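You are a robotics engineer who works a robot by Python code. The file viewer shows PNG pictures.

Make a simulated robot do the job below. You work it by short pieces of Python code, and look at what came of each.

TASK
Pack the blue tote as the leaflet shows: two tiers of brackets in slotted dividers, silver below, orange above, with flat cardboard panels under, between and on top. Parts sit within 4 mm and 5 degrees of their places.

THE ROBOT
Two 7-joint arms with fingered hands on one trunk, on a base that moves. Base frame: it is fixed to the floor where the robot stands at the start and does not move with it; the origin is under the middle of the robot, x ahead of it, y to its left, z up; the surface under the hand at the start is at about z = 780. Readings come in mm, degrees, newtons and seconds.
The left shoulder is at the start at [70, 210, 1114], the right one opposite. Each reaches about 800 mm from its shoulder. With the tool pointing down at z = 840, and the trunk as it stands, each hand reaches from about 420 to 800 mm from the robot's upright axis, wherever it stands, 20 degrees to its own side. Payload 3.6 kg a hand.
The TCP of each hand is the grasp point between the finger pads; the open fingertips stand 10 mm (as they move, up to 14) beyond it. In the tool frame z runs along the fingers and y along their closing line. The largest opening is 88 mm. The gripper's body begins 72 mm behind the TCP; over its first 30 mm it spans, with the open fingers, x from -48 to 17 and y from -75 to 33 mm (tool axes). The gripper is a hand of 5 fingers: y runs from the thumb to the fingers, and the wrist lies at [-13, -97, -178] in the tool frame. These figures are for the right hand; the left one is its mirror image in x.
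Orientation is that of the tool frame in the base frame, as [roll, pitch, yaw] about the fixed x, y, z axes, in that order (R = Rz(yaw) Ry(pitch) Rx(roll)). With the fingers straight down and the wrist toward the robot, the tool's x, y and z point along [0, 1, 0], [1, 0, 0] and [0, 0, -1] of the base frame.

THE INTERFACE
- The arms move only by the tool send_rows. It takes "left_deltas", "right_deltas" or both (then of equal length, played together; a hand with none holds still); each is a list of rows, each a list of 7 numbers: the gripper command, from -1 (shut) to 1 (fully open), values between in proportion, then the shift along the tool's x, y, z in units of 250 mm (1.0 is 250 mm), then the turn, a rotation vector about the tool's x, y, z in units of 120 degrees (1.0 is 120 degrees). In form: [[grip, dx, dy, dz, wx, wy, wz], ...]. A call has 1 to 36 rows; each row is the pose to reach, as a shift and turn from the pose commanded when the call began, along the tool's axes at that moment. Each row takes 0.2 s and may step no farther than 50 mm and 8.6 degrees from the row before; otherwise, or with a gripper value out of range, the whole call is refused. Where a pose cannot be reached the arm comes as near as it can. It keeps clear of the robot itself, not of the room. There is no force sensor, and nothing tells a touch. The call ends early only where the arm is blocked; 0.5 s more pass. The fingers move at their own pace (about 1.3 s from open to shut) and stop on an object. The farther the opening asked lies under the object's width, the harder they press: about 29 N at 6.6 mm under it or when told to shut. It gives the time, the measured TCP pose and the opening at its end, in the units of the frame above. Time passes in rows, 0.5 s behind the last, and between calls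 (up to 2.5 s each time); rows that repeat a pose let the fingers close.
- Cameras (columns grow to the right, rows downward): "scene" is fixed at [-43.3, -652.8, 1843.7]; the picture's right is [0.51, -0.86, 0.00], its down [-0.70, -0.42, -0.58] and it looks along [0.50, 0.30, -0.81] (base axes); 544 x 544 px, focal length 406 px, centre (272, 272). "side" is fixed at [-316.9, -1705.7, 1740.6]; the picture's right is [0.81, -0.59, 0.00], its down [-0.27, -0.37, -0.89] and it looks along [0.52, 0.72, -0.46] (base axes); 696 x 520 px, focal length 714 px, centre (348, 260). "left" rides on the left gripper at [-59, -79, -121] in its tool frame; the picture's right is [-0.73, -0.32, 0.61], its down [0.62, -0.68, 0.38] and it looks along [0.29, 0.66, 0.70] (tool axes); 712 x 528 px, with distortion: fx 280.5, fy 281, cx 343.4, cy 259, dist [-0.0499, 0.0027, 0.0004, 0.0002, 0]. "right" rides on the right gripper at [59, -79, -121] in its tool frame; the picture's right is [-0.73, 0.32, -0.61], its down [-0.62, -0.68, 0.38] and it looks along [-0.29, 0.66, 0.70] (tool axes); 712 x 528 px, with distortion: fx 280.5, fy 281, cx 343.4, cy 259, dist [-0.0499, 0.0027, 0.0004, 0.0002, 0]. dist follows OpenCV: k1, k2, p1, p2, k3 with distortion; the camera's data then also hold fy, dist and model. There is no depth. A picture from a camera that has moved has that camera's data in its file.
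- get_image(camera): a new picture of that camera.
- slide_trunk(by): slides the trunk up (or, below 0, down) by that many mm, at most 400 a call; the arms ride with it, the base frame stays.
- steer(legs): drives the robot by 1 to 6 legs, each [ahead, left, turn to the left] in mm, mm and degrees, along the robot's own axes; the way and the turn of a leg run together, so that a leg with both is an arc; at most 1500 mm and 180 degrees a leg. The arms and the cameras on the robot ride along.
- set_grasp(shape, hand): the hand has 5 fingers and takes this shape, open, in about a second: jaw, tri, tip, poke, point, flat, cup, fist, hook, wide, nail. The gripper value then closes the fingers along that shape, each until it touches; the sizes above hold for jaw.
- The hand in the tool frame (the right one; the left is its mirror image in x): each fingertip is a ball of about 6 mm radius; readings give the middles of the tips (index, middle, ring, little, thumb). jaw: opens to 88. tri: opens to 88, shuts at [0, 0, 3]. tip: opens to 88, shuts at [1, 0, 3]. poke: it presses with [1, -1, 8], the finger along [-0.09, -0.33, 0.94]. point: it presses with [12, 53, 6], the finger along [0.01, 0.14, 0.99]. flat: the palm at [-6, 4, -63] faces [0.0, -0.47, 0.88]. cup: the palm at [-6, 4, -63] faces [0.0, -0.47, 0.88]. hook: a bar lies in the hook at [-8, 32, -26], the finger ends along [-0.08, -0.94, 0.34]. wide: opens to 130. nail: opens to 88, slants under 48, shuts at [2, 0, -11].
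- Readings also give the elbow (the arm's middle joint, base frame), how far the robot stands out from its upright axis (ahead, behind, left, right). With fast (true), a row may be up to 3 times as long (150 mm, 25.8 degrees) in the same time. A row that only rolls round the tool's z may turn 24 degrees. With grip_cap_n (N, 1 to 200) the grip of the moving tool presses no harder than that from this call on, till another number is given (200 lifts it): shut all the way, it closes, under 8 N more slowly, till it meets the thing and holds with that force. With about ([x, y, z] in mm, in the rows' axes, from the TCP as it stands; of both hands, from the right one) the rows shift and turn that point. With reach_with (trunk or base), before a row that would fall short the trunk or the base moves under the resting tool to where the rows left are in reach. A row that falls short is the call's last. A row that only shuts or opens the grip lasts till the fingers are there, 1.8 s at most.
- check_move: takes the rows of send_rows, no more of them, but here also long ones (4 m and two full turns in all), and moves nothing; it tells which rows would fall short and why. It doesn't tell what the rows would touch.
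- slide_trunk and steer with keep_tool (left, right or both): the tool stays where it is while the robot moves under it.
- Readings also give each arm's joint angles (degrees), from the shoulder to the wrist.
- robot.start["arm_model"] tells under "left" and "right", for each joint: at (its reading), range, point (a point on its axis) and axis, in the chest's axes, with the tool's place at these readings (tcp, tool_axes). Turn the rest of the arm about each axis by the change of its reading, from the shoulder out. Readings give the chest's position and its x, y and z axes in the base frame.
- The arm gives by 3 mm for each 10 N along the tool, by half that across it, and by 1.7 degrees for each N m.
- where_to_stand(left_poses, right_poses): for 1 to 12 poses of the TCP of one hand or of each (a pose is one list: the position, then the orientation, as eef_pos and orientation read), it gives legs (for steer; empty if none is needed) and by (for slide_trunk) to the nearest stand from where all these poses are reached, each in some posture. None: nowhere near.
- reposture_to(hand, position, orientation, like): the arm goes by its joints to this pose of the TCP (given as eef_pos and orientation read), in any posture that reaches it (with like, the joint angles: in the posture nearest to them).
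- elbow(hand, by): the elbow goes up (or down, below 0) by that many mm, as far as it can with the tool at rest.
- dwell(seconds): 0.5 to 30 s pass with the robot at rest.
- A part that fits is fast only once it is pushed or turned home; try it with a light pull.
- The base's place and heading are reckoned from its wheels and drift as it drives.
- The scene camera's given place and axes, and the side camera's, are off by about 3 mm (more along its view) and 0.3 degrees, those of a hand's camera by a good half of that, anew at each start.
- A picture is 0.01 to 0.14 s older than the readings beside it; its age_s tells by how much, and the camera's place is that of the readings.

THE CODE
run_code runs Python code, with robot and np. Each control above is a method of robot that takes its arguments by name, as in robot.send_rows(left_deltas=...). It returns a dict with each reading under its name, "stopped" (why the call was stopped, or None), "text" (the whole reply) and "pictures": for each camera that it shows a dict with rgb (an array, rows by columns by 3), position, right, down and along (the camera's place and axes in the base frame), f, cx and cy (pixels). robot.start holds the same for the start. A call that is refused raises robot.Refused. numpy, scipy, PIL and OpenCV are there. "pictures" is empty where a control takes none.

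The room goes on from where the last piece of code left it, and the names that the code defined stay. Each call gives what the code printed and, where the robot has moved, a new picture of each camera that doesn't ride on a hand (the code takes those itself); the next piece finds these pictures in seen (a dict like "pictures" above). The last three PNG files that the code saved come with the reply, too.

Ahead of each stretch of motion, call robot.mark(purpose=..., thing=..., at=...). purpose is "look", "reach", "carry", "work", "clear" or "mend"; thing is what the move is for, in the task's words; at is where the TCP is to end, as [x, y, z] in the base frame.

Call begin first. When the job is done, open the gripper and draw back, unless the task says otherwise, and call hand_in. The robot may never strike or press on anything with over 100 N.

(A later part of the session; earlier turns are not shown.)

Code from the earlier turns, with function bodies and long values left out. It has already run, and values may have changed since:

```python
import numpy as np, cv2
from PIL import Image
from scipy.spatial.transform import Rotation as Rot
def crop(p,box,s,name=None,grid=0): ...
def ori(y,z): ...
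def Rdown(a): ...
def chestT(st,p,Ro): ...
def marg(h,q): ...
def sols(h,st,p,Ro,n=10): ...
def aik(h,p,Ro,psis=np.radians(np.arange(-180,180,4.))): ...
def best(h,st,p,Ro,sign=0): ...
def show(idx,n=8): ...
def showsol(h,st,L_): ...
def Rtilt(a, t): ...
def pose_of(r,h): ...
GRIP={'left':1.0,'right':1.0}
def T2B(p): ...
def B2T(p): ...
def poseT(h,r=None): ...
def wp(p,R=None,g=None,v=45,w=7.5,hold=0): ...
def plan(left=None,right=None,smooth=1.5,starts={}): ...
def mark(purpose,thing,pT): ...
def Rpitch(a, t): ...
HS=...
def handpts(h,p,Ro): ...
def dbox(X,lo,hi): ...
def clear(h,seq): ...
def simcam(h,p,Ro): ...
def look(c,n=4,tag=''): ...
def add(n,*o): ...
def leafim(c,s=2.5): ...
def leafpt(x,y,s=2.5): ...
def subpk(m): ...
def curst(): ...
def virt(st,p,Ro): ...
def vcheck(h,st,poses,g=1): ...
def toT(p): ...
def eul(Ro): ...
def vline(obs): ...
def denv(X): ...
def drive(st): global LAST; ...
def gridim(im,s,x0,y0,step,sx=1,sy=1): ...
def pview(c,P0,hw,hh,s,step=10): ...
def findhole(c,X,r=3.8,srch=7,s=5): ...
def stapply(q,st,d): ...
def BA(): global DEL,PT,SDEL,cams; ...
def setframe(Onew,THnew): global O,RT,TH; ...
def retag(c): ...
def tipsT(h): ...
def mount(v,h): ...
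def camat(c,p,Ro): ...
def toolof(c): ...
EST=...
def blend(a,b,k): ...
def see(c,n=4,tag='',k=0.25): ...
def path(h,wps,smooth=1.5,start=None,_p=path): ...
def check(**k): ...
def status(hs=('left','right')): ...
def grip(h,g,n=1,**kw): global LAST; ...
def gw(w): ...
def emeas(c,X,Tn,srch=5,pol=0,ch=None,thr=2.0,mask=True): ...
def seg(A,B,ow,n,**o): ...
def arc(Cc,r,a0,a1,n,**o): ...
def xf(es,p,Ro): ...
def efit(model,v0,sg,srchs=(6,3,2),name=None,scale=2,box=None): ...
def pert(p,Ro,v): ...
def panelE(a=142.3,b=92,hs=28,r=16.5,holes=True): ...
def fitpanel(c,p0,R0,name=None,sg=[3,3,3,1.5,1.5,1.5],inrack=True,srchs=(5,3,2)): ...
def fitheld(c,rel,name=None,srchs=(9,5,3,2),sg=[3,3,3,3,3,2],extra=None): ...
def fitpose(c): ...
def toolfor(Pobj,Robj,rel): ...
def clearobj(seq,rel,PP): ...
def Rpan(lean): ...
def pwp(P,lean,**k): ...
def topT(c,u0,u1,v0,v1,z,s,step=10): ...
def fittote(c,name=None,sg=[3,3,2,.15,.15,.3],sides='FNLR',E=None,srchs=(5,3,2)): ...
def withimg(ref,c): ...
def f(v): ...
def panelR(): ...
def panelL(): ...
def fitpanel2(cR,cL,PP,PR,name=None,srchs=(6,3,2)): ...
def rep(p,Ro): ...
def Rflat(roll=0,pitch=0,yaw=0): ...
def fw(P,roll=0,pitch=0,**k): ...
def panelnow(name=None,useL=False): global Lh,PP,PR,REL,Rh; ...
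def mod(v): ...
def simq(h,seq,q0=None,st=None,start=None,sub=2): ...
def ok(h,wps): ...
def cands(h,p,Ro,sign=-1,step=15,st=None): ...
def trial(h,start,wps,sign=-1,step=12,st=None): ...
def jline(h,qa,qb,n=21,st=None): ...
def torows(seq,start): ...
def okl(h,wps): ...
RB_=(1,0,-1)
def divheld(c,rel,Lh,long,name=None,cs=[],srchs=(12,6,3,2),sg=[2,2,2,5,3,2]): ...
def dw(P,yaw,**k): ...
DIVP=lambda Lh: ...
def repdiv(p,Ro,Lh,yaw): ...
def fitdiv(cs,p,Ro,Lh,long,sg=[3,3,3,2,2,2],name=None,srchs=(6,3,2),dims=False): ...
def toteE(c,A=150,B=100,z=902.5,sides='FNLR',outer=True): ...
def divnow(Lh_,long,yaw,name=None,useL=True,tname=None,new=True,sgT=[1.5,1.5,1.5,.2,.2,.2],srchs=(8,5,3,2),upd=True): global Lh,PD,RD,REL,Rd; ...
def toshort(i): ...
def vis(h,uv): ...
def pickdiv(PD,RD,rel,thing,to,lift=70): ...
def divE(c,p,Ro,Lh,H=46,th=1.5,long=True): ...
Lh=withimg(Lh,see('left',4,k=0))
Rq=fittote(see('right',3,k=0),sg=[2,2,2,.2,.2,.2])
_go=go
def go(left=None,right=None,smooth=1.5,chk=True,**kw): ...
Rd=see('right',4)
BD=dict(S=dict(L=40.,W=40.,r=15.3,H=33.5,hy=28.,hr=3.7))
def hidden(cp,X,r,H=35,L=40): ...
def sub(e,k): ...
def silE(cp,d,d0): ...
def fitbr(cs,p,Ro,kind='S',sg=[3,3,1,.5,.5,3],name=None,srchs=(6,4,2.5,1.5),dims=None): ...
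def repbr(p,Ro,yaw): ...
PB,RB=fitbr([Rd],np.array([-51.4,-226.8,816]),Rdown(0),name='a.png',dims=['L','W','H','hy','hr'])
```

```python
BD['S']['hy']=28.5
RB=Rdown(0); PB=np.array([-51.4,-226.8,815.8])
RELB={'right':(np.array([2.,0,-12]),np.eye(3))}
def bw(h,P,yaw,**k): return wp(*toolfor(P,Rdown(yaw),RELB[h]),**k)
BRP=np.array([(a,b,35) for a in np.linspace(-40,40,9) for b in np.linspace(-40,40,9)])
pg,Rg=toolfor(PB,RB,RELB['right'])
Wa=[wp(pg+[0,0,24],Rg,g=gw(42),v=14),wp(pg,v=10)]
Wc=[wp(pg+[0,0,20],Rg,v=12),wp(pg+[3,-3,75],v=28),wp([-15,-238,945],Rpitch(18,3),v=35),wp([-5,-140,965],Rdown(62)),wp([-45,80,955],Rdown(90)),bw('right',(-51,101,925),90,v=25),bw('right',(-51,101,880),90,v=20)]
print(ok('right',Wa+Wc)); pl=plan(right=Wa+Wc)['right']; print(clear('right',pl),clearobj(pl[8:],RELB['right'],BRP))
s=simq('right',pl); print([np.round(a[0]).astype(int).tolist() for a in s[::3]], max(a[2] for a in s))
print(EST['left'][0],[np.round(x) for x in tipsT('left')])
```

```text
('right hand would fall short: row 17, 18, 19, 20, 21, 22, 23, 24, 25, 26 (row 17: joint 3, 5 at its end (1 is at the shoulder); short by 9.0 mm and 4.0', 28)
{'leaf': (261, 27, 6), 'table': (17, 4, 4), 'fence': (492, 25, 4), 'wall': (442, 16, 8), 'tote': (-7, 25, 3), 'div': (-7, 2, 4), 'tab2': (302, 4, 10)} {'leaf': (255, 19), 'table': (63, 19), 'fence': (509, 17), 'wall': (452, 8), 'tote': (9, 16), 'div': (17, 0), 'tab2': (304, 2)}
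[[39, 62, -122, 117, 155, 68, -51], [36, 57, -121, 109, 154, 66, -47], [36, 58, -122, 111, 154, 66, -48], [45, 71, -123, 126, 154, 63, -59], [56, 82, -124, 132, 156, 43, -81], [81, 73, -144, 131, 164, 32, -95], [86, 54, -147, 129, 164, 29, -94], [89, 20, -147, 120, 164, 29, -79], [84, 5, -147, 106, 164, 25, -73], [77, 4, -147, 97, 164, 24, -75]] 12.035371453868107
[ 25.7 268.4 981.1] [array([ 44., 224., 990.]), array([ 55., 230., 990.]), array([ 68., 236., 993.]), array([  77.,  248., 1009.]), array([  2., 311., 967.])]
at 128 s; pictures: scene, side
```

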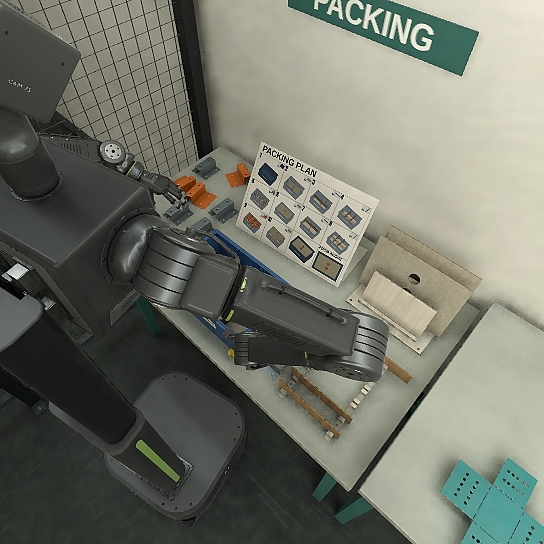

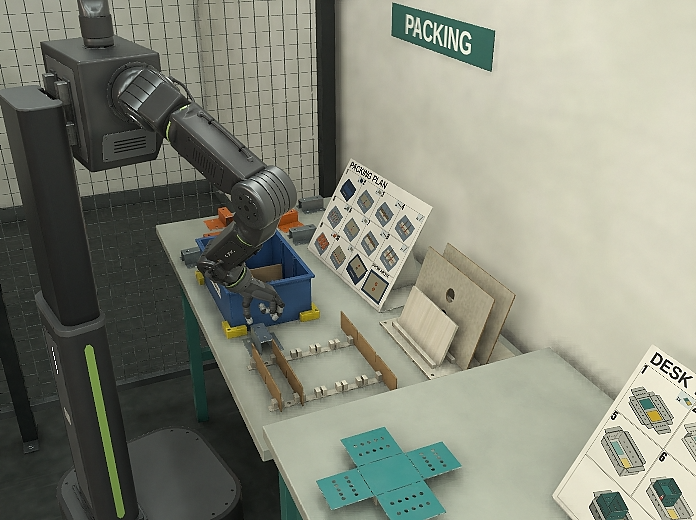

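```python
RELB={'right':(np.array([-6.,0,-12]),np.eye(3))}
pg,Rg=toolfor(PB,RB,RELB['right']); print(pg)
Wa=[wp(pg+[0,0,24],Rg,g=gw(42),v=14),wp(pg,v=10)]
Wc=[wp(pg+[0,0,20],Rg,v=12),wp(pg+[3,-6,75],v=28),wp([-10,-238,948],Rpitch(20,4),v=35),wp([30,-140,965],Rpitch(62,5)),wp([45,75,958],Rpitch(90,3)),bw('right',(51,101,925),90,v=25),bw('right',(51,101,880),90,v=20)]
Wd=[bw('right',(51,101,824),90,v=12)]
print(ok('right',Wa+Wc+Wd)); pl=plan(right=Wa+Wc+Wd)['right']; print(clearobj(pl[8:],RELB['right'],BRP))
s=simq('right',pl); print([np.round(a[0]).astype(int).tolist() for a in s[::3]], max(a[2] for a in s))
def handpts(h,p,Ro,w=None):
    X=HS[:,:3].copy(); r=HS[:,3].copy()
    if HW.get(h) is not None:
        k=(88-HW[h])/2; X[0,1]+=k; X[1,1]+=k*.6; X[2,1]+=k*.15; X[3:5,1]-=k; X[7,1]-=k*.55; X[8,1]-=k*.55; X[5]=[-21,-6,-48]; X[6]=[-31,-7,-54]; X[8]=[-36,28,-35]
    X=X*([1,1,1] if h=='right' else [-1,1,1]); return p+X@Ro.T,r
HW={'right':40,'left':40}
print(clear('right',pl[:8]),clear('right',pl[8:]))
```

```text
[ -51.4 -220.8  803.8]
('every row is in reach', 32)
{'leaf': (146, 23), 'table': (7, 23), 'fence': (509, 16), 'wall': (408, 11), 'tote': (9, 15), 'div': (22, 0), 'tab2': (297, 2)}
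[[39, 62, -122, 117, 155, 68, -51], [36, 56, -121, 109, 155, 67, -48], [37, 58, -121, 111, 155, 68, -49], [46, 72, -123, 127, 153, 62, -60], [57, 82, -123, 130, 154, 39, -80], [74, 75, -133, 126, 164, 24, -98], [89, 49, -145, 120, 164, 20, -90], [91, 20, -143, 104, 164, 11, -78], [83, 8, -144, 89, 164, 7, -75], [73, 8, -140, 78, 160, 4, -77], [65, 8, -136, 69, 156, 1, -79]] 0.27918242040801206
{'leaf': (282, 4, 7), 'table': (17, 4, 4), 'fence': (792, 5, 15), 'wall': (507, 0, 7), 'tote': (12, 4, 15), 'div': (-2, 6, 4), 'tab2': (310, 0, 8)} {'leaf': (159, 23, 8), 'table': (20, 23, 4), 'fence': (507, 16, 7), 'wall': (394, 14, 14), 'tote': (5, 20, 10), 'div': (35, 0, 4), 'tab2': (315, 0, 8)}
at 128 s; pictures: scene, side
```

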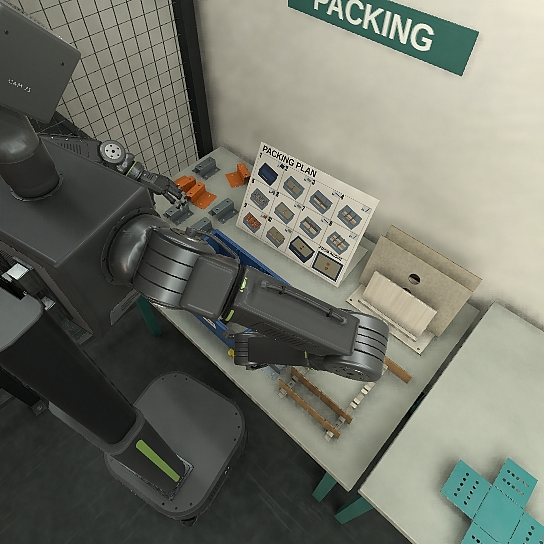

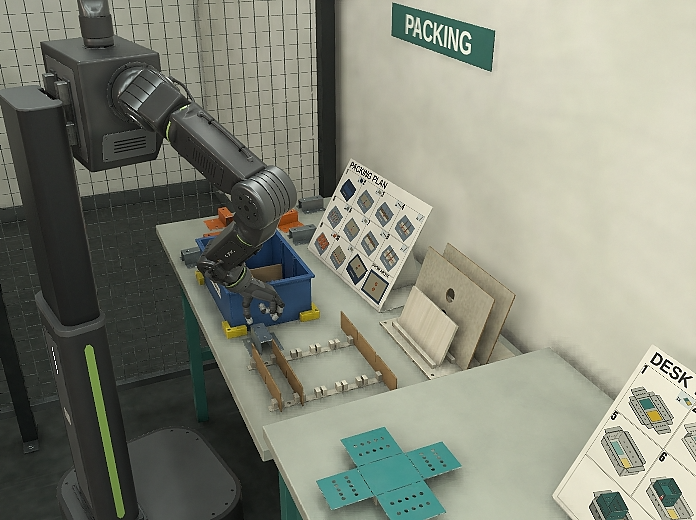

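```python
go(right=Wa,k=0)
grip('right',-1)
Rd=see('right',4,k=0)
PB2,RB2=fitbr([Rd],PB,RB,sg=[3,3,3,3,3,3],name='a.png'); repbr(PB2,RB2,0)
Image.fromarray(Rd['rgb']).save('b.png')
```

```text
right est [ -51.4 -220.8  803.8] read-est [-0.3 -1.3  0.9] [0.2, -0.2, -0.3] w 41.8 q [34, 55, -120, 106, 154, 67, -46] elb [ -86. -411. 1206.]
t 130.3 chest [-347.  -12. 1378.] stopped None
right est [ -51.4 -220.8  803.8] read-est [-0.2 -1.3  0.8] [0.1, -0.3, -0.3] w 24.5 q [34, 55, -120, 106, 154, 67, -46] elb [ -86. -411. 1206.]
t 131.5 chest [-347.  -12. 1378.] stopped None
[[7.1, 19.3, 2.6], [-8.2, 19.4, 3.6], [-21.3, -6.5, -49.3], [-30.1, -7.0, -53.9], [-0.1, -19.3, 2.3]]
fit [-0.31, -0.45, -1.16, 0.1, 0.88, 0.29] sd [0.37, 0.11, 0.43, 0.17, 0.65, 0.11] n 75 med 0.18
bracket [ -51.7 -227.2  814.6] rot [0.1, 0.88, 0.29]
at 131 s; pictures: scene, side, a.png, b.png
```

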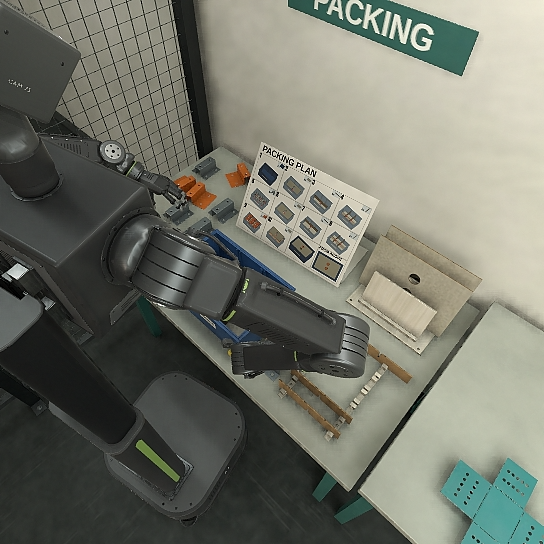

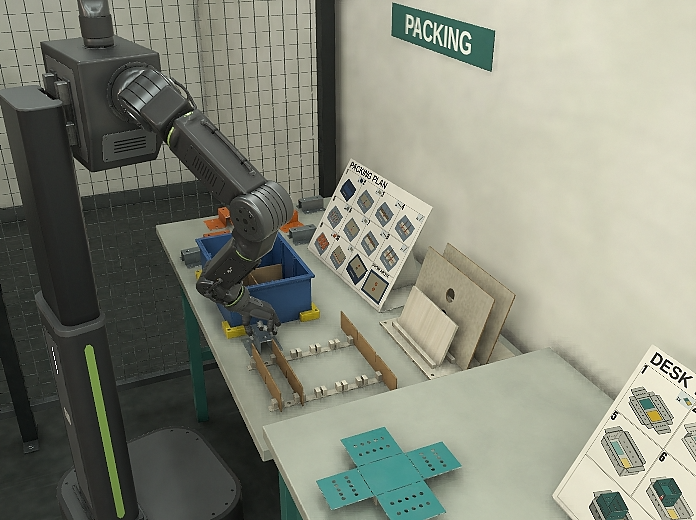

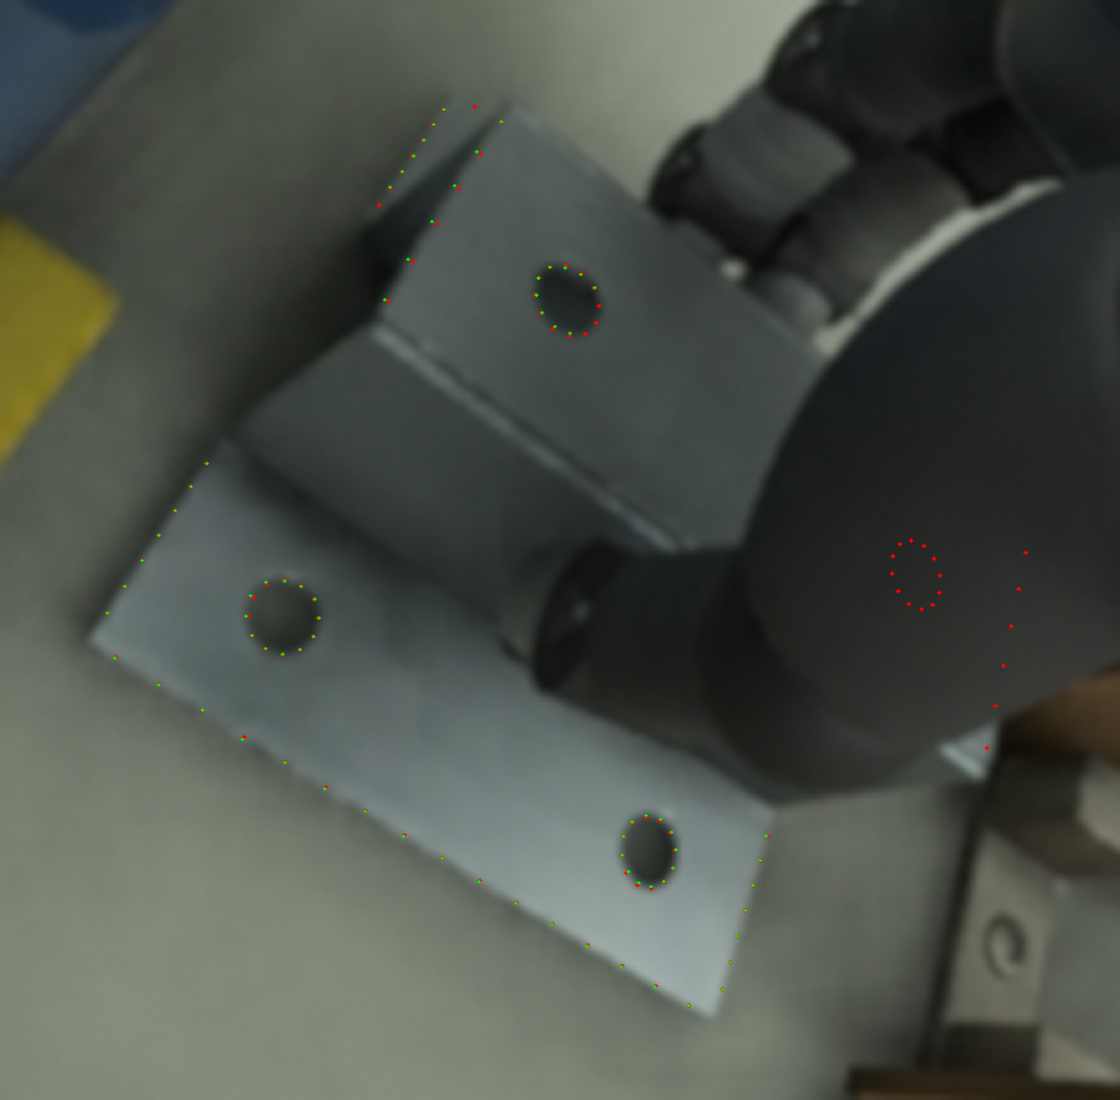

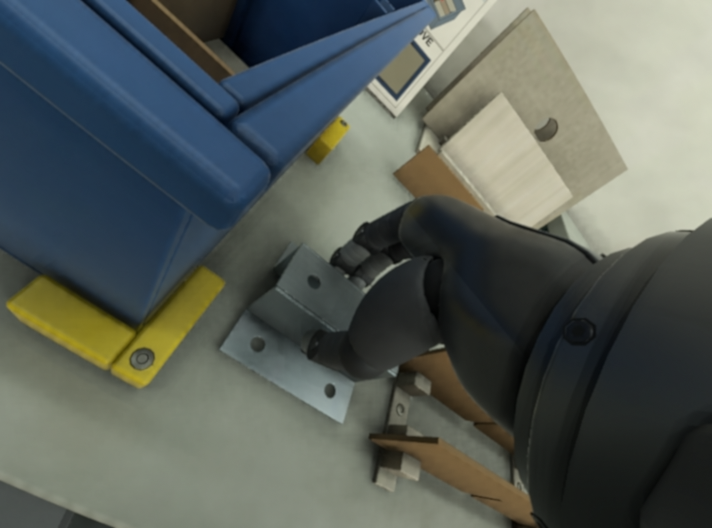

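```python
def brnow(h,yaw,kind='S',name=None,other=None,tname=None,sgT=[3,3,3,.2,.2,.3],srchs=(8,5,3,1.5),sg=[2,2,2,4,4,3],sides='FNLR'):
    global CB,PB,RB
    CB=fittote(see(h,4,k=0),tname,sg=sgT,sides=sides,srchs=(7,4,2)); t,Rt=toolof(CB); print('tool-est',np.round(t-EST[h][0],1)); EST[h]=(t,Rt)
    rel=RELB[h]; PB,RB=fitbr([CB]+(other or []),t+Rt@rel[0],Rt@rel[1],kind,sg=sg,name=name,srchs=srchs)
    RELB[h]=(Rt.T@(PB-t),Rt.T@RB); print('in tool',np.round(RELB[h][0],1),np.round(np.degrees(Rot.from_matrix(RELB[h][1]).as_rotvec()),1)); repbr(PB,RB,yaw)
mark('carry','silver bracket',toolfor((51,101,824),Rdown(90),RELB['right'])[0])
go(right=Wc)
Lh=withimg(Lh,see('left',4,k=0))
brnow('right',90,name='a.png',tname='b.png')
crop(Lh,(330,20,650,300),4,'c.png');
```

```text
right est [ 45. 101. 868.] read-est [ 1.5 -0.7 -0.5] [-0.1, -0.0, 0.0] w 20.7 q [78, 7, -144, 83, 148, 7, -61] elb [  60. -159. 1294.]
t 137.3 chest [-344.  -12. 1379.] stopped None
fit [-0.71, -1.35, 1.18, -0.02, -0.06, 0.19] sd [0.46, 0.31, 0.2, 0.13, 0.12, 0.16] n 25 med 0.1
tool-est [ 1.   1.2 -1.2]
fit [-0.47, -1.5, -1.1, -2.83, -5.94, -1.66] sd [0.12, 0.34, 0.5, 0.57, 0.21, 0.18] n 71 med 0.21
in tool [ -5.5  -1.5 -10.9] [ 2.8 -5.9  1.7]
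bracket [ 51.9 100.5 877.6] rot [-2.82, -5.88, -1.86]
at 137 s; pictures: scene, side, b.png, a.png, c.png
```

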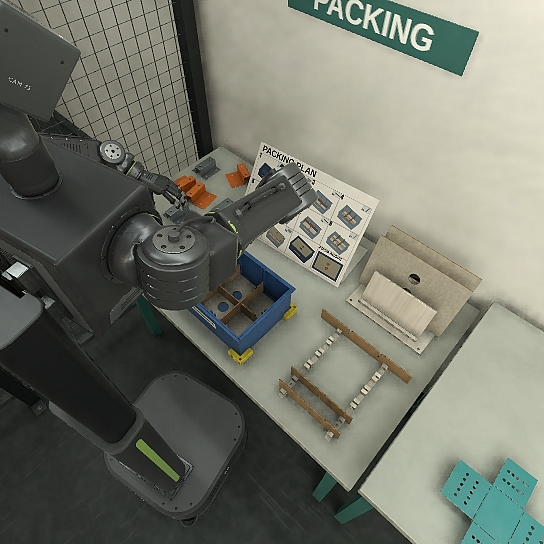

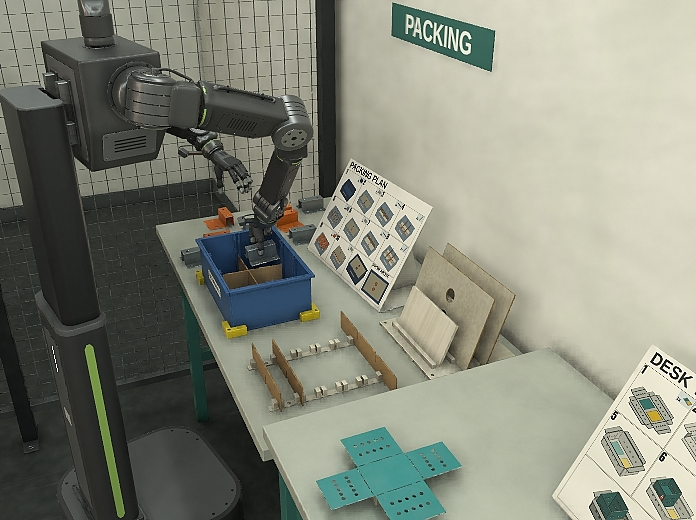

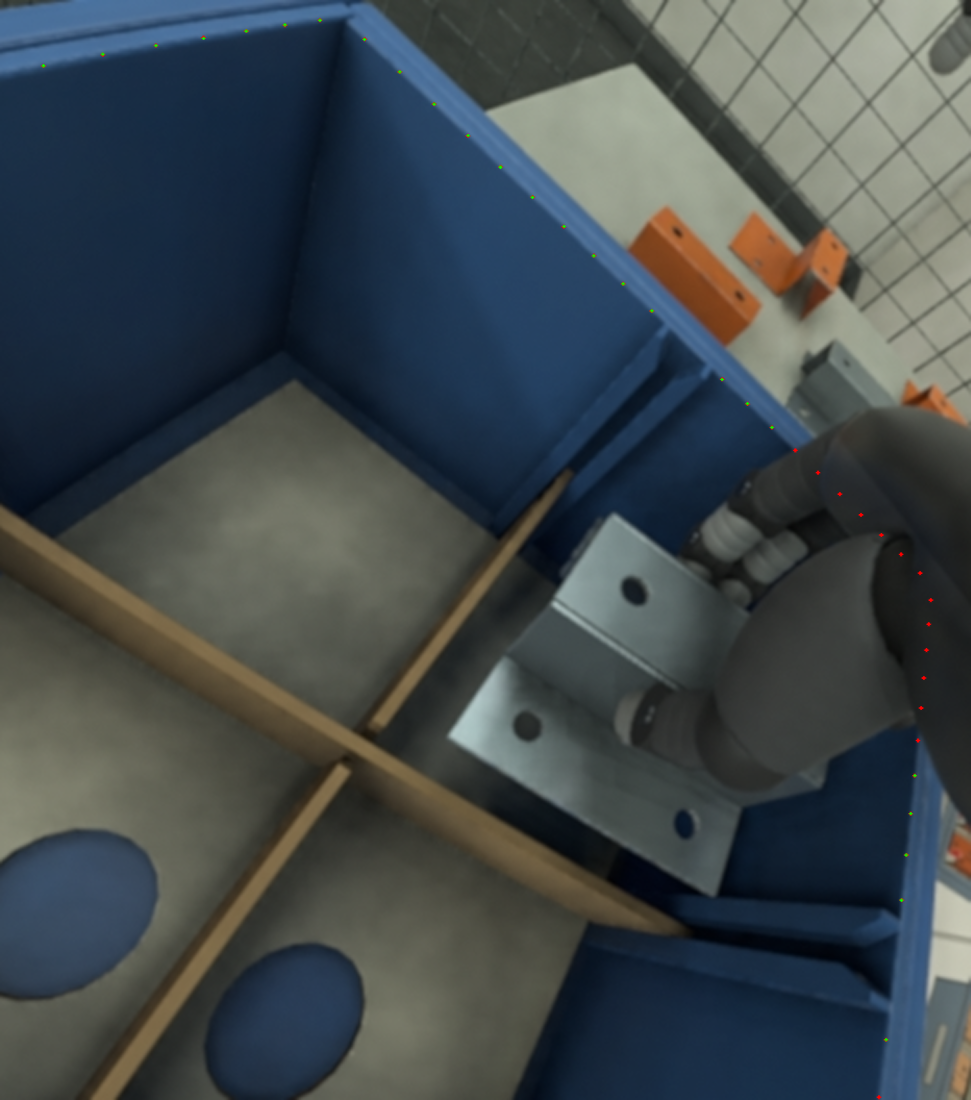

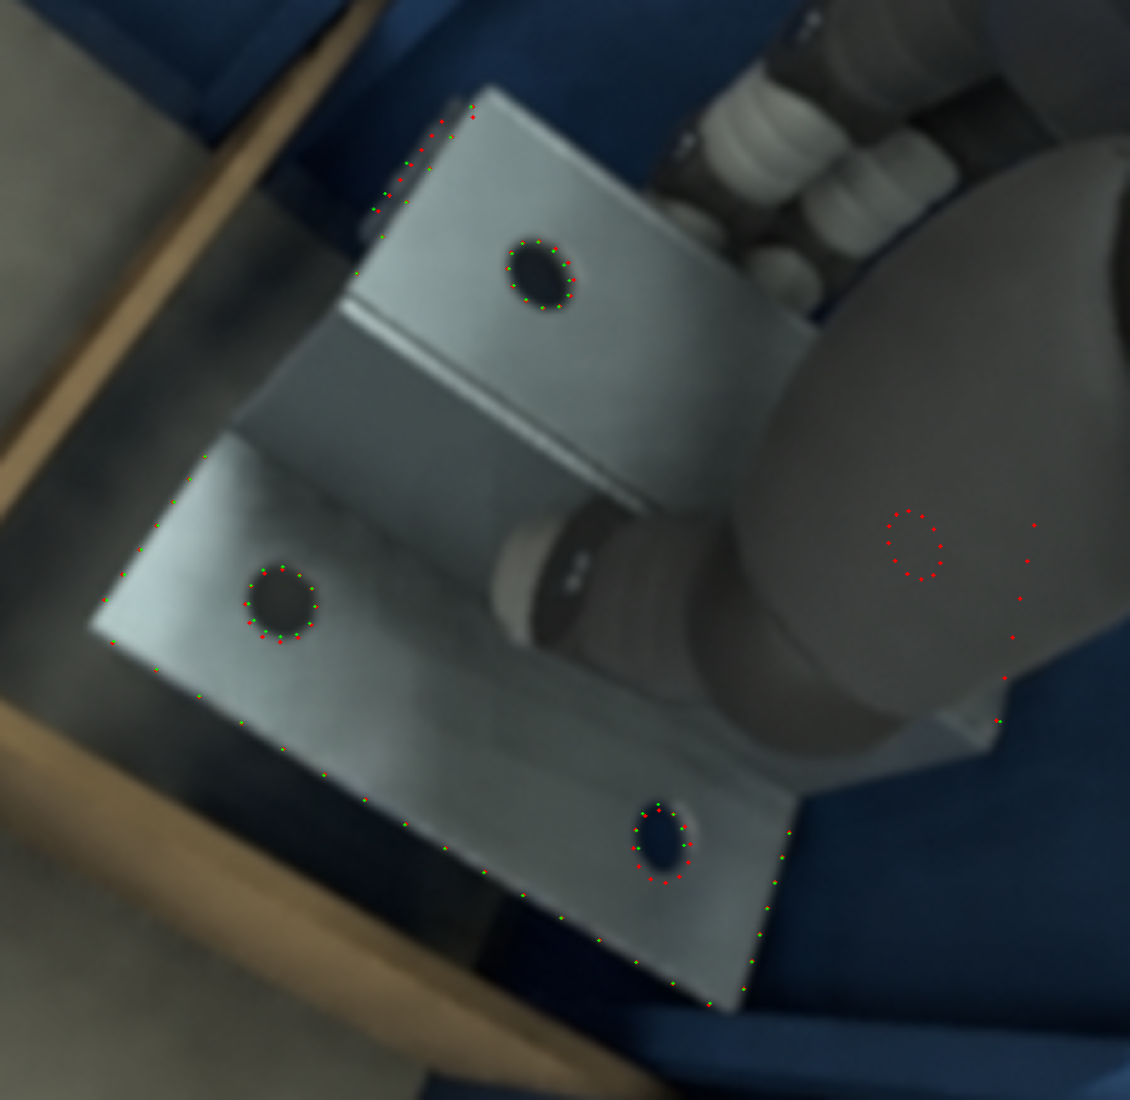

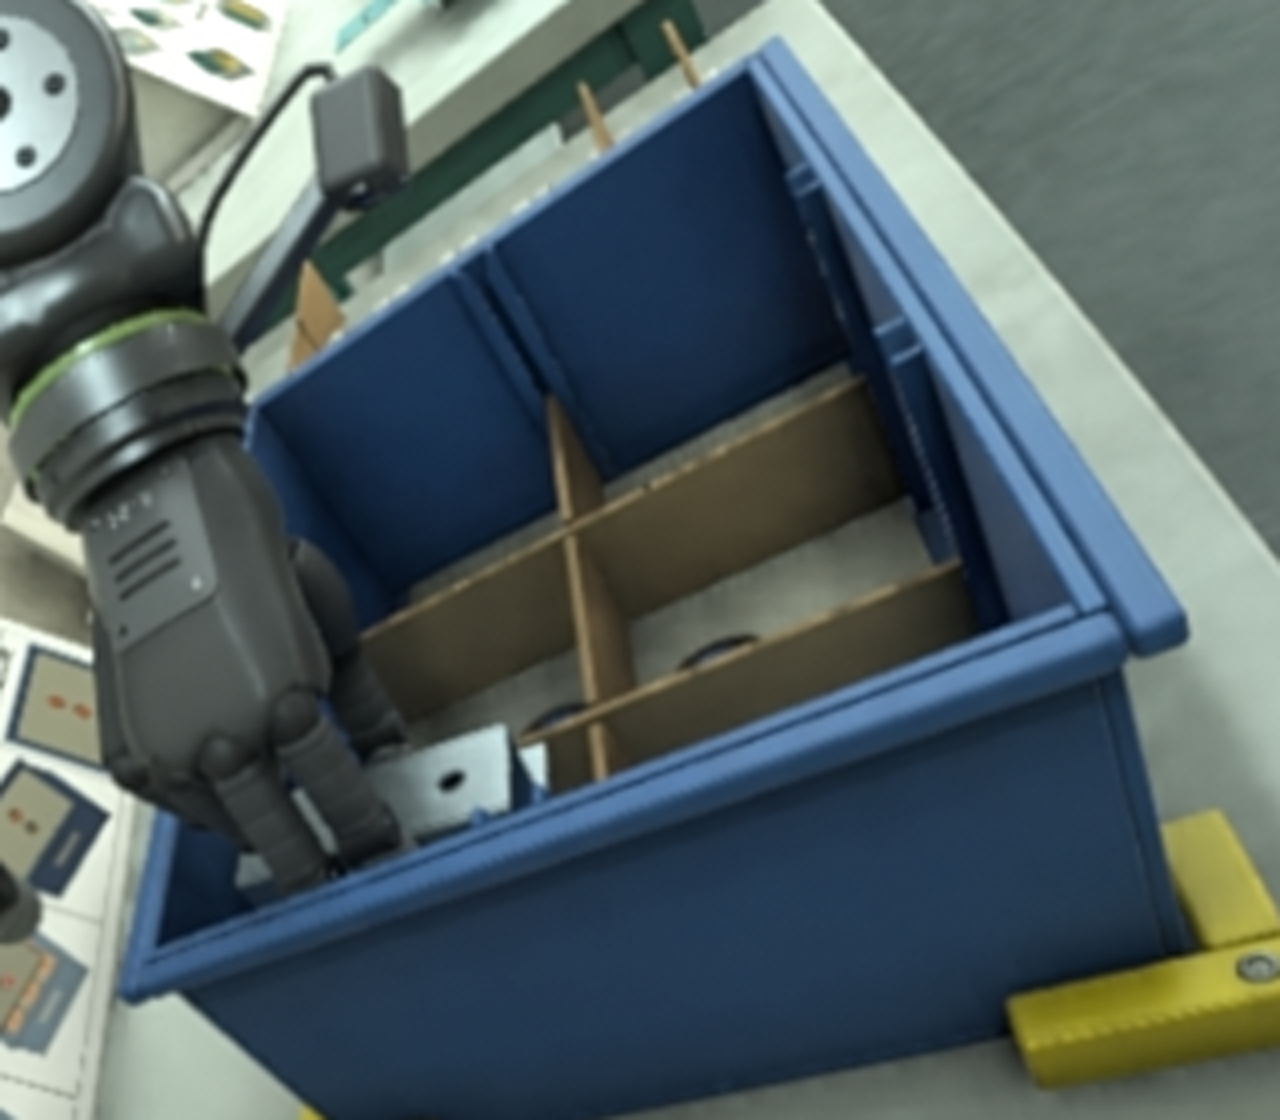

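```python
def bb(h,base,yaw,tilt=(0,0),**k):
    Ro=Rot.from_rotvec(np.radians([tilt[0],tilt[1],0])).as_matrix()@Rdown(yaw)
    return wp(*toolfor(np.array(base,float)-Ro@[0,0,35],Ro,RELB[h]),**k)
W=[bb('right',(52,101,841),90,(0,-5.5),v=3,w=1.5),bb('right',(52,101,800),90,(0,-5.5),v=12),bb('right',(52,101,791),90,(0,-5.5),v=4)]
pl=plan(right=W)['right']; print(clear('right',pl),clearobj(pl,RELB['right'],BRP))
go(right=W,k=0)
brnow('right',90,name='a.png',tname='b.png',sgT=[1.5,1.5,2,.15,.15,.2]); print('base',PB+RB@[0,0,35])
```

```text
{'leaf': (163, 9, 8), 'table': (24, 9, 0), 'fence': (506, 0, 7), 'wall': (391, 3, 14), 'tote': (6, 0, 7), 'div': (232, 9, 14), 'tab2': (548, 9, 14)} {'leaf': (145, 9), 'table': (5, 9), 'fence': (509, 9), 'wall': (404, 0), 'tote': (4, 0), 'div': (293, 0), 'tab2': (638, 0)}
right est [ 43.  102.8 815.1] read-est [ 0.2 -1.   3.7] [0.07, -0.0, -0.01] w 20.5 q [62, 12, -130, 70, 136, -2, -66] elb [  29. -184. 1219.]
t 139.7 chest [-345.  -12. 1379.] stopped None
fit [0.0, -0.13, -2.8, -0.01, -0.19, 0.03] sd [1.5, 1.52, 0.55, 0.15, 0.09, 0.21] n 11 med 0.1
tool-est [-0.2  0.1  2.7]
fit [-0.06, 1.56, -3.1, -1.45, -1.47, -0.73] sd [0.15, 0.44, 0.55, 0.72, 0.23, 0.19] n 57 med 0.28
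in tool [-5.6 -0.1 -7.7] [ 4.3 -7.4  2.3]
bracket [ 48.4 102.7 825.4] rot [-1.47, -6.78, -0.69]
base [ 52.5 101.8 790.7]
at 140 s; pictures: scene, side, b.png, a.png
```

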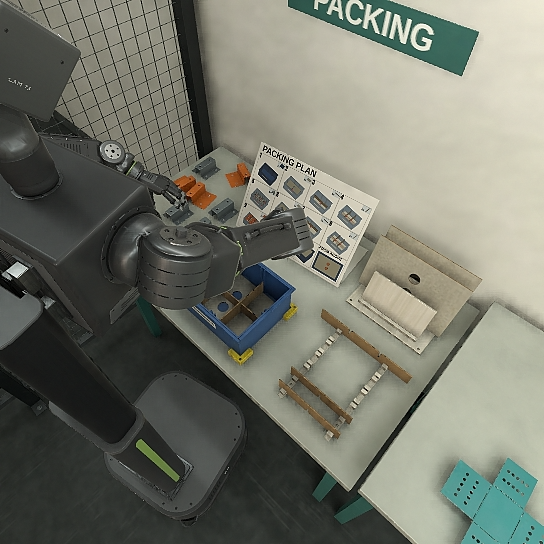

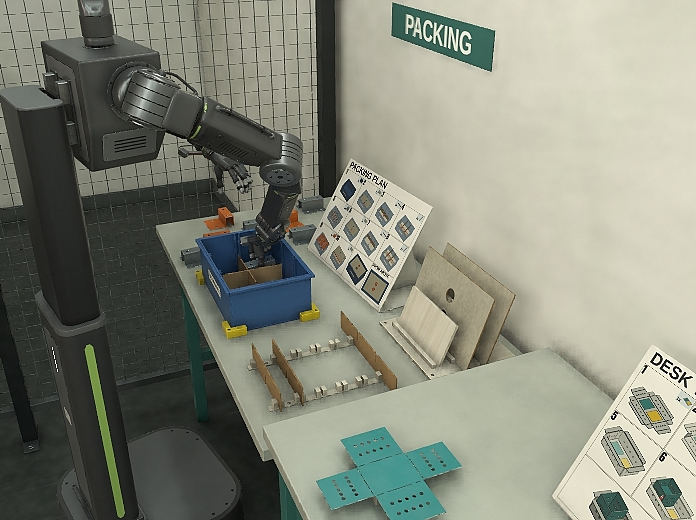

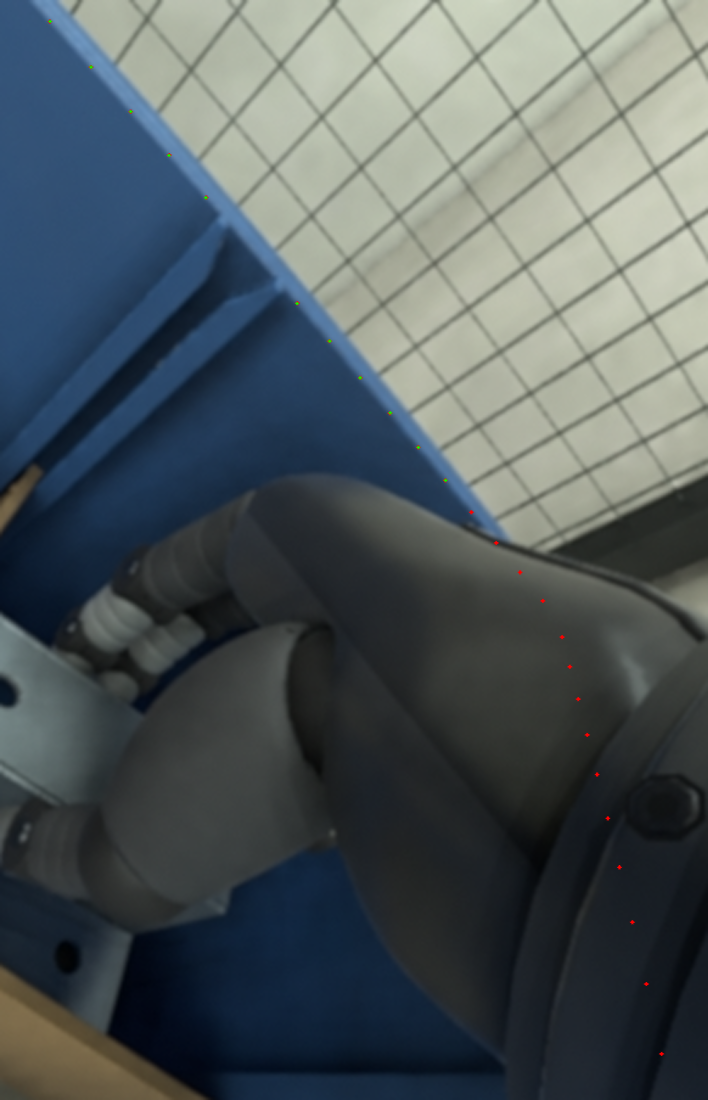

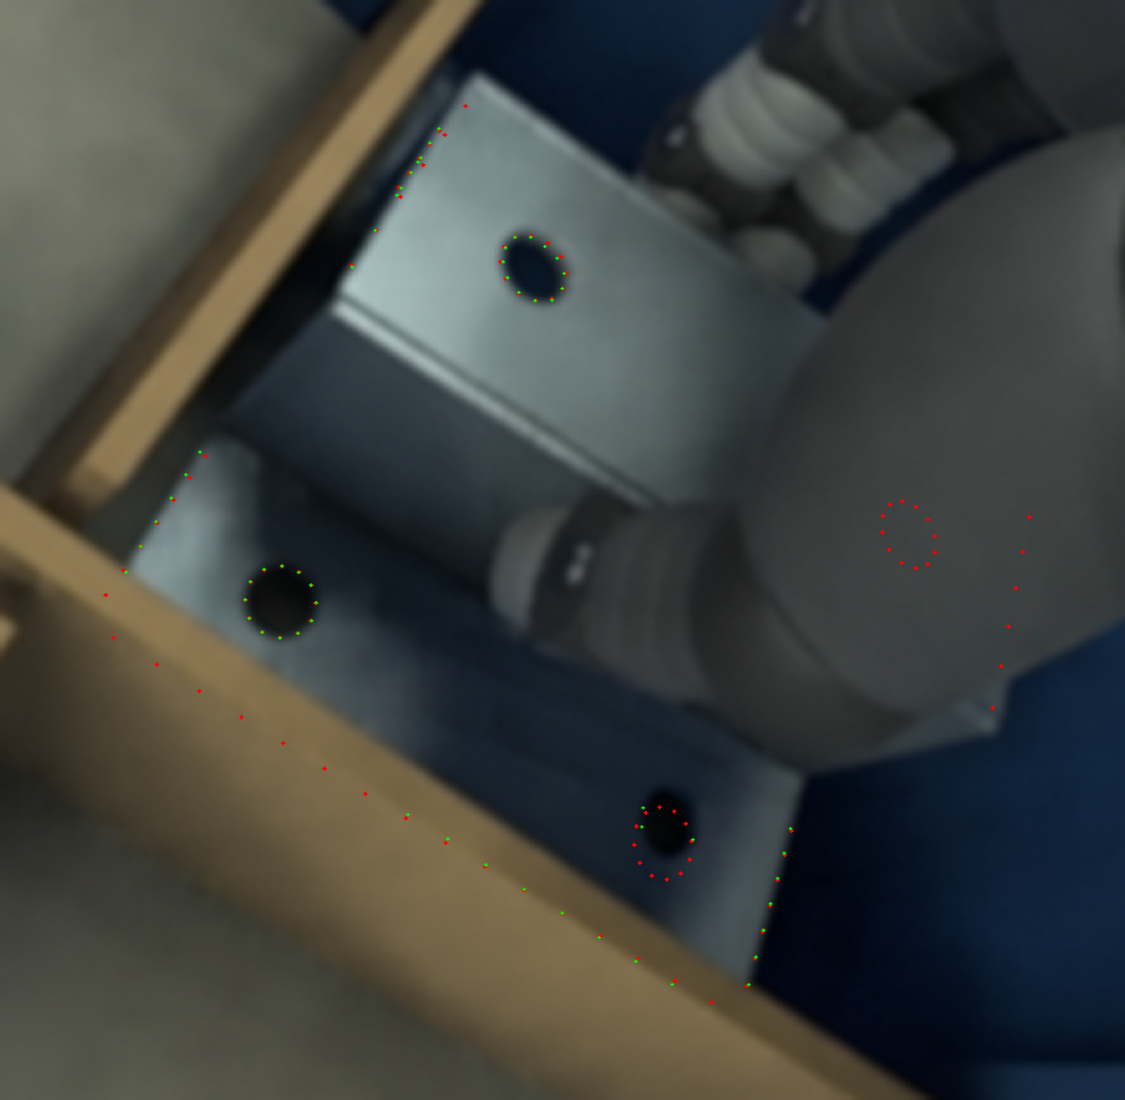

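```python
TIER=[835.3]
def boxes():
    B=[([100,-161,780],[111,161,903]),([-111,-161,780],[-100,161,903]),([-111,150,780],[111,161,903]),([-111,-161,780],[111,-150,903])]
    z=TIER[0]
    if z: B+=[([-2,-150,z-46],[2,150,z]),([-100,48,z-46],[100,52,z]),([-100,-52,z-46],[100,-48,z])]
    for s in(-1,1):
        B.append(([-8,min(s*144,s*150),780],[8,max(s*144,s*150),900]))
        for t in(-50,50): B.append(([min(s*94,s*100),t-8,780],[max(s*94,s*100),t+8,900]))
    return B
def occl(cp,X,m=1.5,t0=0.0,B=None):
    o=np.zeros(len(X),bool); d=cp-X; d=np.where(np.abs(d)<1e-9,1e-9,d)
    for lo,hi in (B or boxes()):
        a=(np.array(lo)-m-X)/d; b=(np.array(hi)+m-X)/d
        tn=np.minimum(a,b).max(1); tf=np.maximum(a,b).min(1); o|=(tn<tf)&(tf>t0)&(tn<1)
    return o
def fitbr(cs,p,Ro,kind='S',sg=[3,3,1,.5,.5,3],name=None,srchs=(6,4,2.5,1.5),dims=None):
    d0=BD[kind]; dims=dims or []; v=np.zeros(6+len(dims)); fn=silE if kind=='S' else oraE
    K=[[~occl(c['position'],e['X']) for e in xf(fn(Ro.T@(c['position']-p),d0,d0),p,Ro)] for c in cs]
    def mod(v):
        pp,RR=pert(p,Ro,v); d=dict(d0); d.update({k:d0[k]+x for k,x in zip(dims,v[6:])})
        return [(c,[sub(e,k) for e,k in zip(xf(fn(Ro.T@(c['position']-p),d,d0),pp,RR),ks) if k.any()]) for c,ks in zip(cs,K)]
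    v=efit(mod,v,list(sg)+[1.5]*len(dims),name=name,srchs=srchs)
    return pert(p,Ro,v)
def gridE(c,w=.5):
    z=TIER[0]; E=[]; cp=c['position']; o=dict(pol=-1,ch=RB_,thr=2.5,w=w); Z0=np.array([0,0,902.5])
    if not z: return E
    s=-np.sign(cp[0])
    for a,b in((-138,-60),(-40,40),(60,138)): E.append(seg((2*s,a,z),(2*s,b,z),(s,0,0),8,**o))
    for t in(-50,50):
        s=-np.sign(cp[1]-t)
        for a,b in((-88,-8),(8,88)): E.append(seg((a,t+2*s,z),(b,t+2*s,z),(0,s,0),8,**o))
    E=[sub(e,~occl(cp,e['X'],m=-.5,t0=.02)) for e in E]
    return [dict(e,X=e['X']-Z0) for e in E if len(e['X'])]
def anchor(c,name=None,sg=[3,3,3,.2,.2,.3],srchs=(7,4,2),grid=True):
    return fittote(c,name,sg=sg,E=toteE(c,150,100,0)+(gridE(c) if grid else []),srchs=srchs)
def brnow(h,yaw,kind='S',name=None,other=None,tname=None,sgT=[3,3,3,.2,.2,.3],srchs=(8,5,3,1.5),sg=[2,2,2,4,4,3]):
    global CB,PB,RB
    CB=anchor(see(h,4,k=0),tname,sg=sgT); t,Rt=toolof(CB); print('tool-est',np.round(t-EST[h][0],1)); EST[h]=(t,Rt)
    rel=RELB[h]; PB,RB=fitbr([CB]+(other or []),t+Rt@rel[0],Rt@rel[1],kind,sg=sg,name=name,srchs=srchs)
    RELB[h]=(Rt.T@(PB-t),Rt.T@RB); print('in tool',np.round(RELB[h][0],1),np.round(np.degrees(Rot.from_matrix(RELB[h][1]).as_rotvec()),1)); repbr(PB,RB,yaw); print('base',PB+RB@[0,0,35])
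RELB['right']=(np.array([-5.5,-1.5,-10.9]),Rot.from_rotvec(np.radians([2.8,-7,1.7])).as_matrix())
brnow('right',90,name='a.png',tname='b.png',sgT=[1.5,1.5,2,.15,.15,.2])
```

```text
fit [0.05, -0.59, 0.16, -0.01, 0.0, 0.03] sd [0.15, 0.12, 0.37, 0.15, 0.08, 0.07] n 36 med 0.07
tool-est [-0.   0.6 -0.1]
fit [-1.13, -0.11, 0.48, 1.46, 1.72, 2.93] sd [0.09, 0.33, 0.43, 0.53, 0.15, 0.16] n 52 med 0.15
in tool [ -4.4  -1.5 -11.4] [ 1.2 -5.2 -1.1]
bracket [ 47.3 101.6 828.8] rot [1.66, -4.64, 2.73]
base [ 50.1 102.7 794. ]
at 140 s; pictures: b.png, a.png
```

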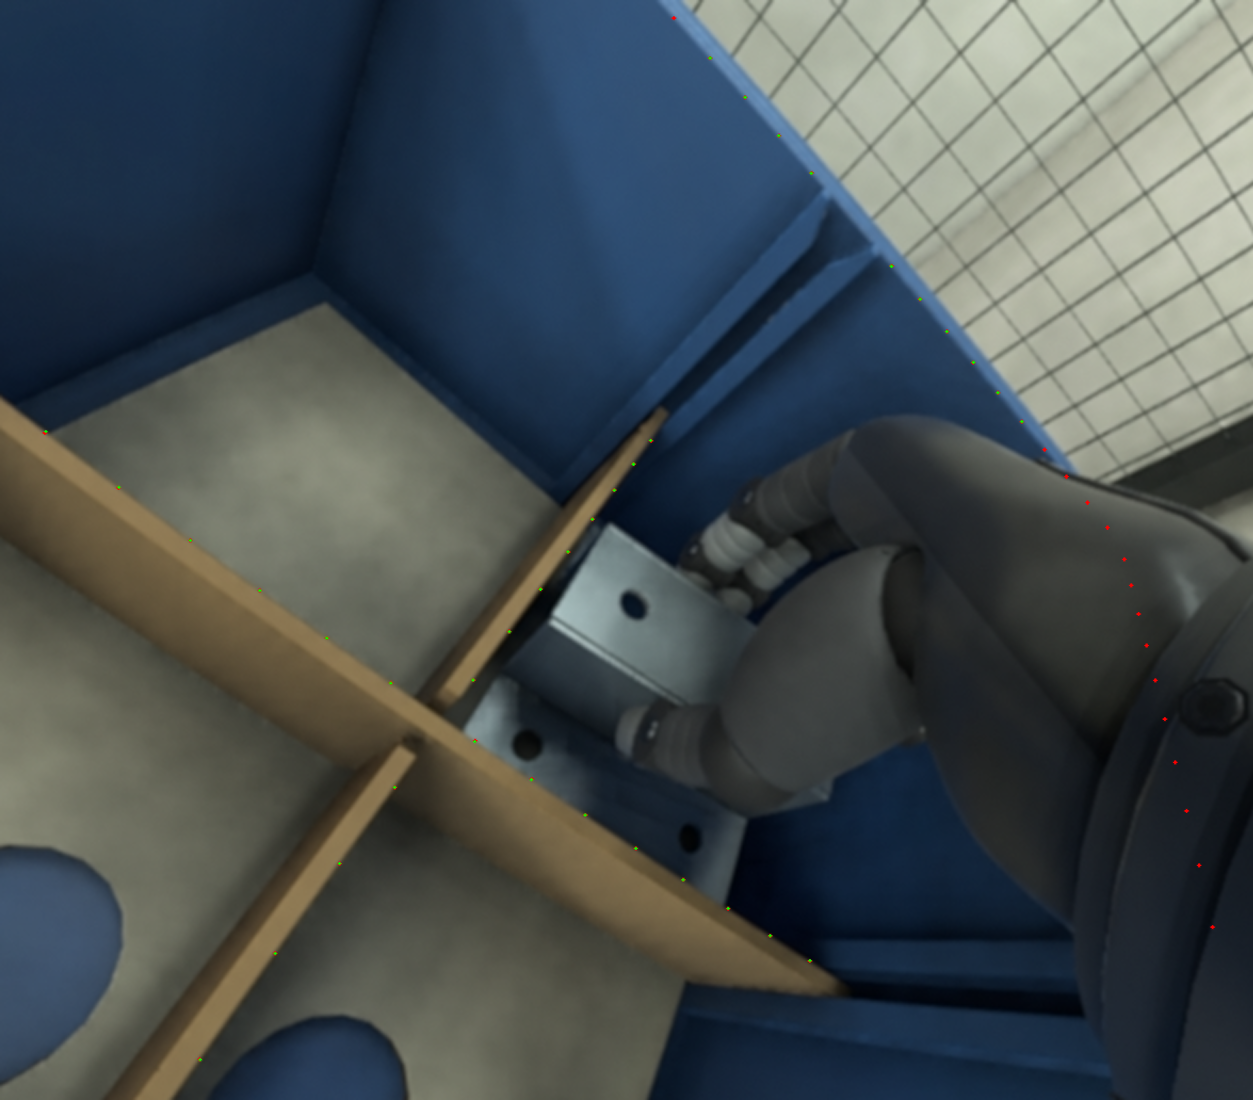

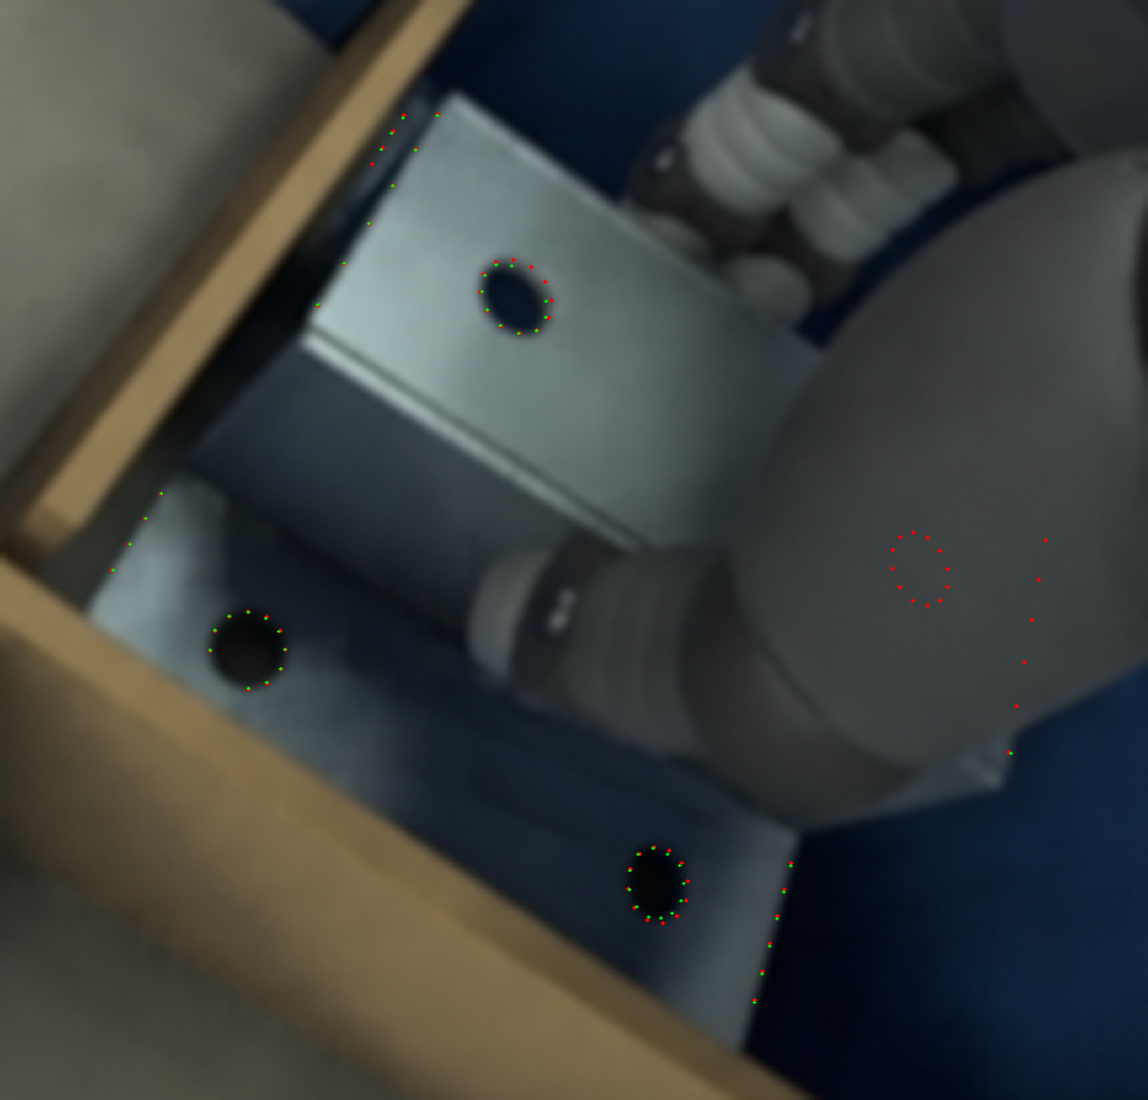

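```python
W=[bb('right',(51.6,101,791.3),90,(.5,-4.2),v=1.2,w=1)]
go(right=W,k=0,quiet=True)
p0,R0=EST['right']
mark('clear','silver bracket',p0+[0,0,130])
go(right=[wp(p0,R0,g=gw(42),hold=2)],k=0)
CB=anchor(see('right',4,k=0),sg=[1.5,1.5,2,.15,.15,.2]); EST['right']=toolof(CB)
PB,RB=fitbr([CB],np.array([51,101,824.3]),Rdown(90),sg=[3,3,.7,.5,.5,3],name='a.png'); repbr(PB,RB,90)
```

```text
right est [ 44.5 102.7 815. ] read-est [-0.3 -4.2  2.4] [0.2, -0.35, 0.33] w 41.9 q [63, 10, -133, 70, 138, 1, -64] elb [  33. -180. 1227.]
t 142.7 chest [-344.  -12. 1381.] stopped None
fit [1.13, 2.56, -0.46, -0.01, 0.13, -0.32] sd [0.17, 0.13, 0.37, 0.15, 0.09, 0.08] n 35 med 0.07
fit [-2.5, 1.45, 0.44, -3.56, -9.85, -0.61] sd [0.28, 0.66, 0.89, 0.97, 0.29, 0.22] n 28 med 0.3
bracket [ 48.5 102.4 824.7] rot [-3.56, -9.85, -0.61]
at 143 s; pictures: scene, side, a.png
```

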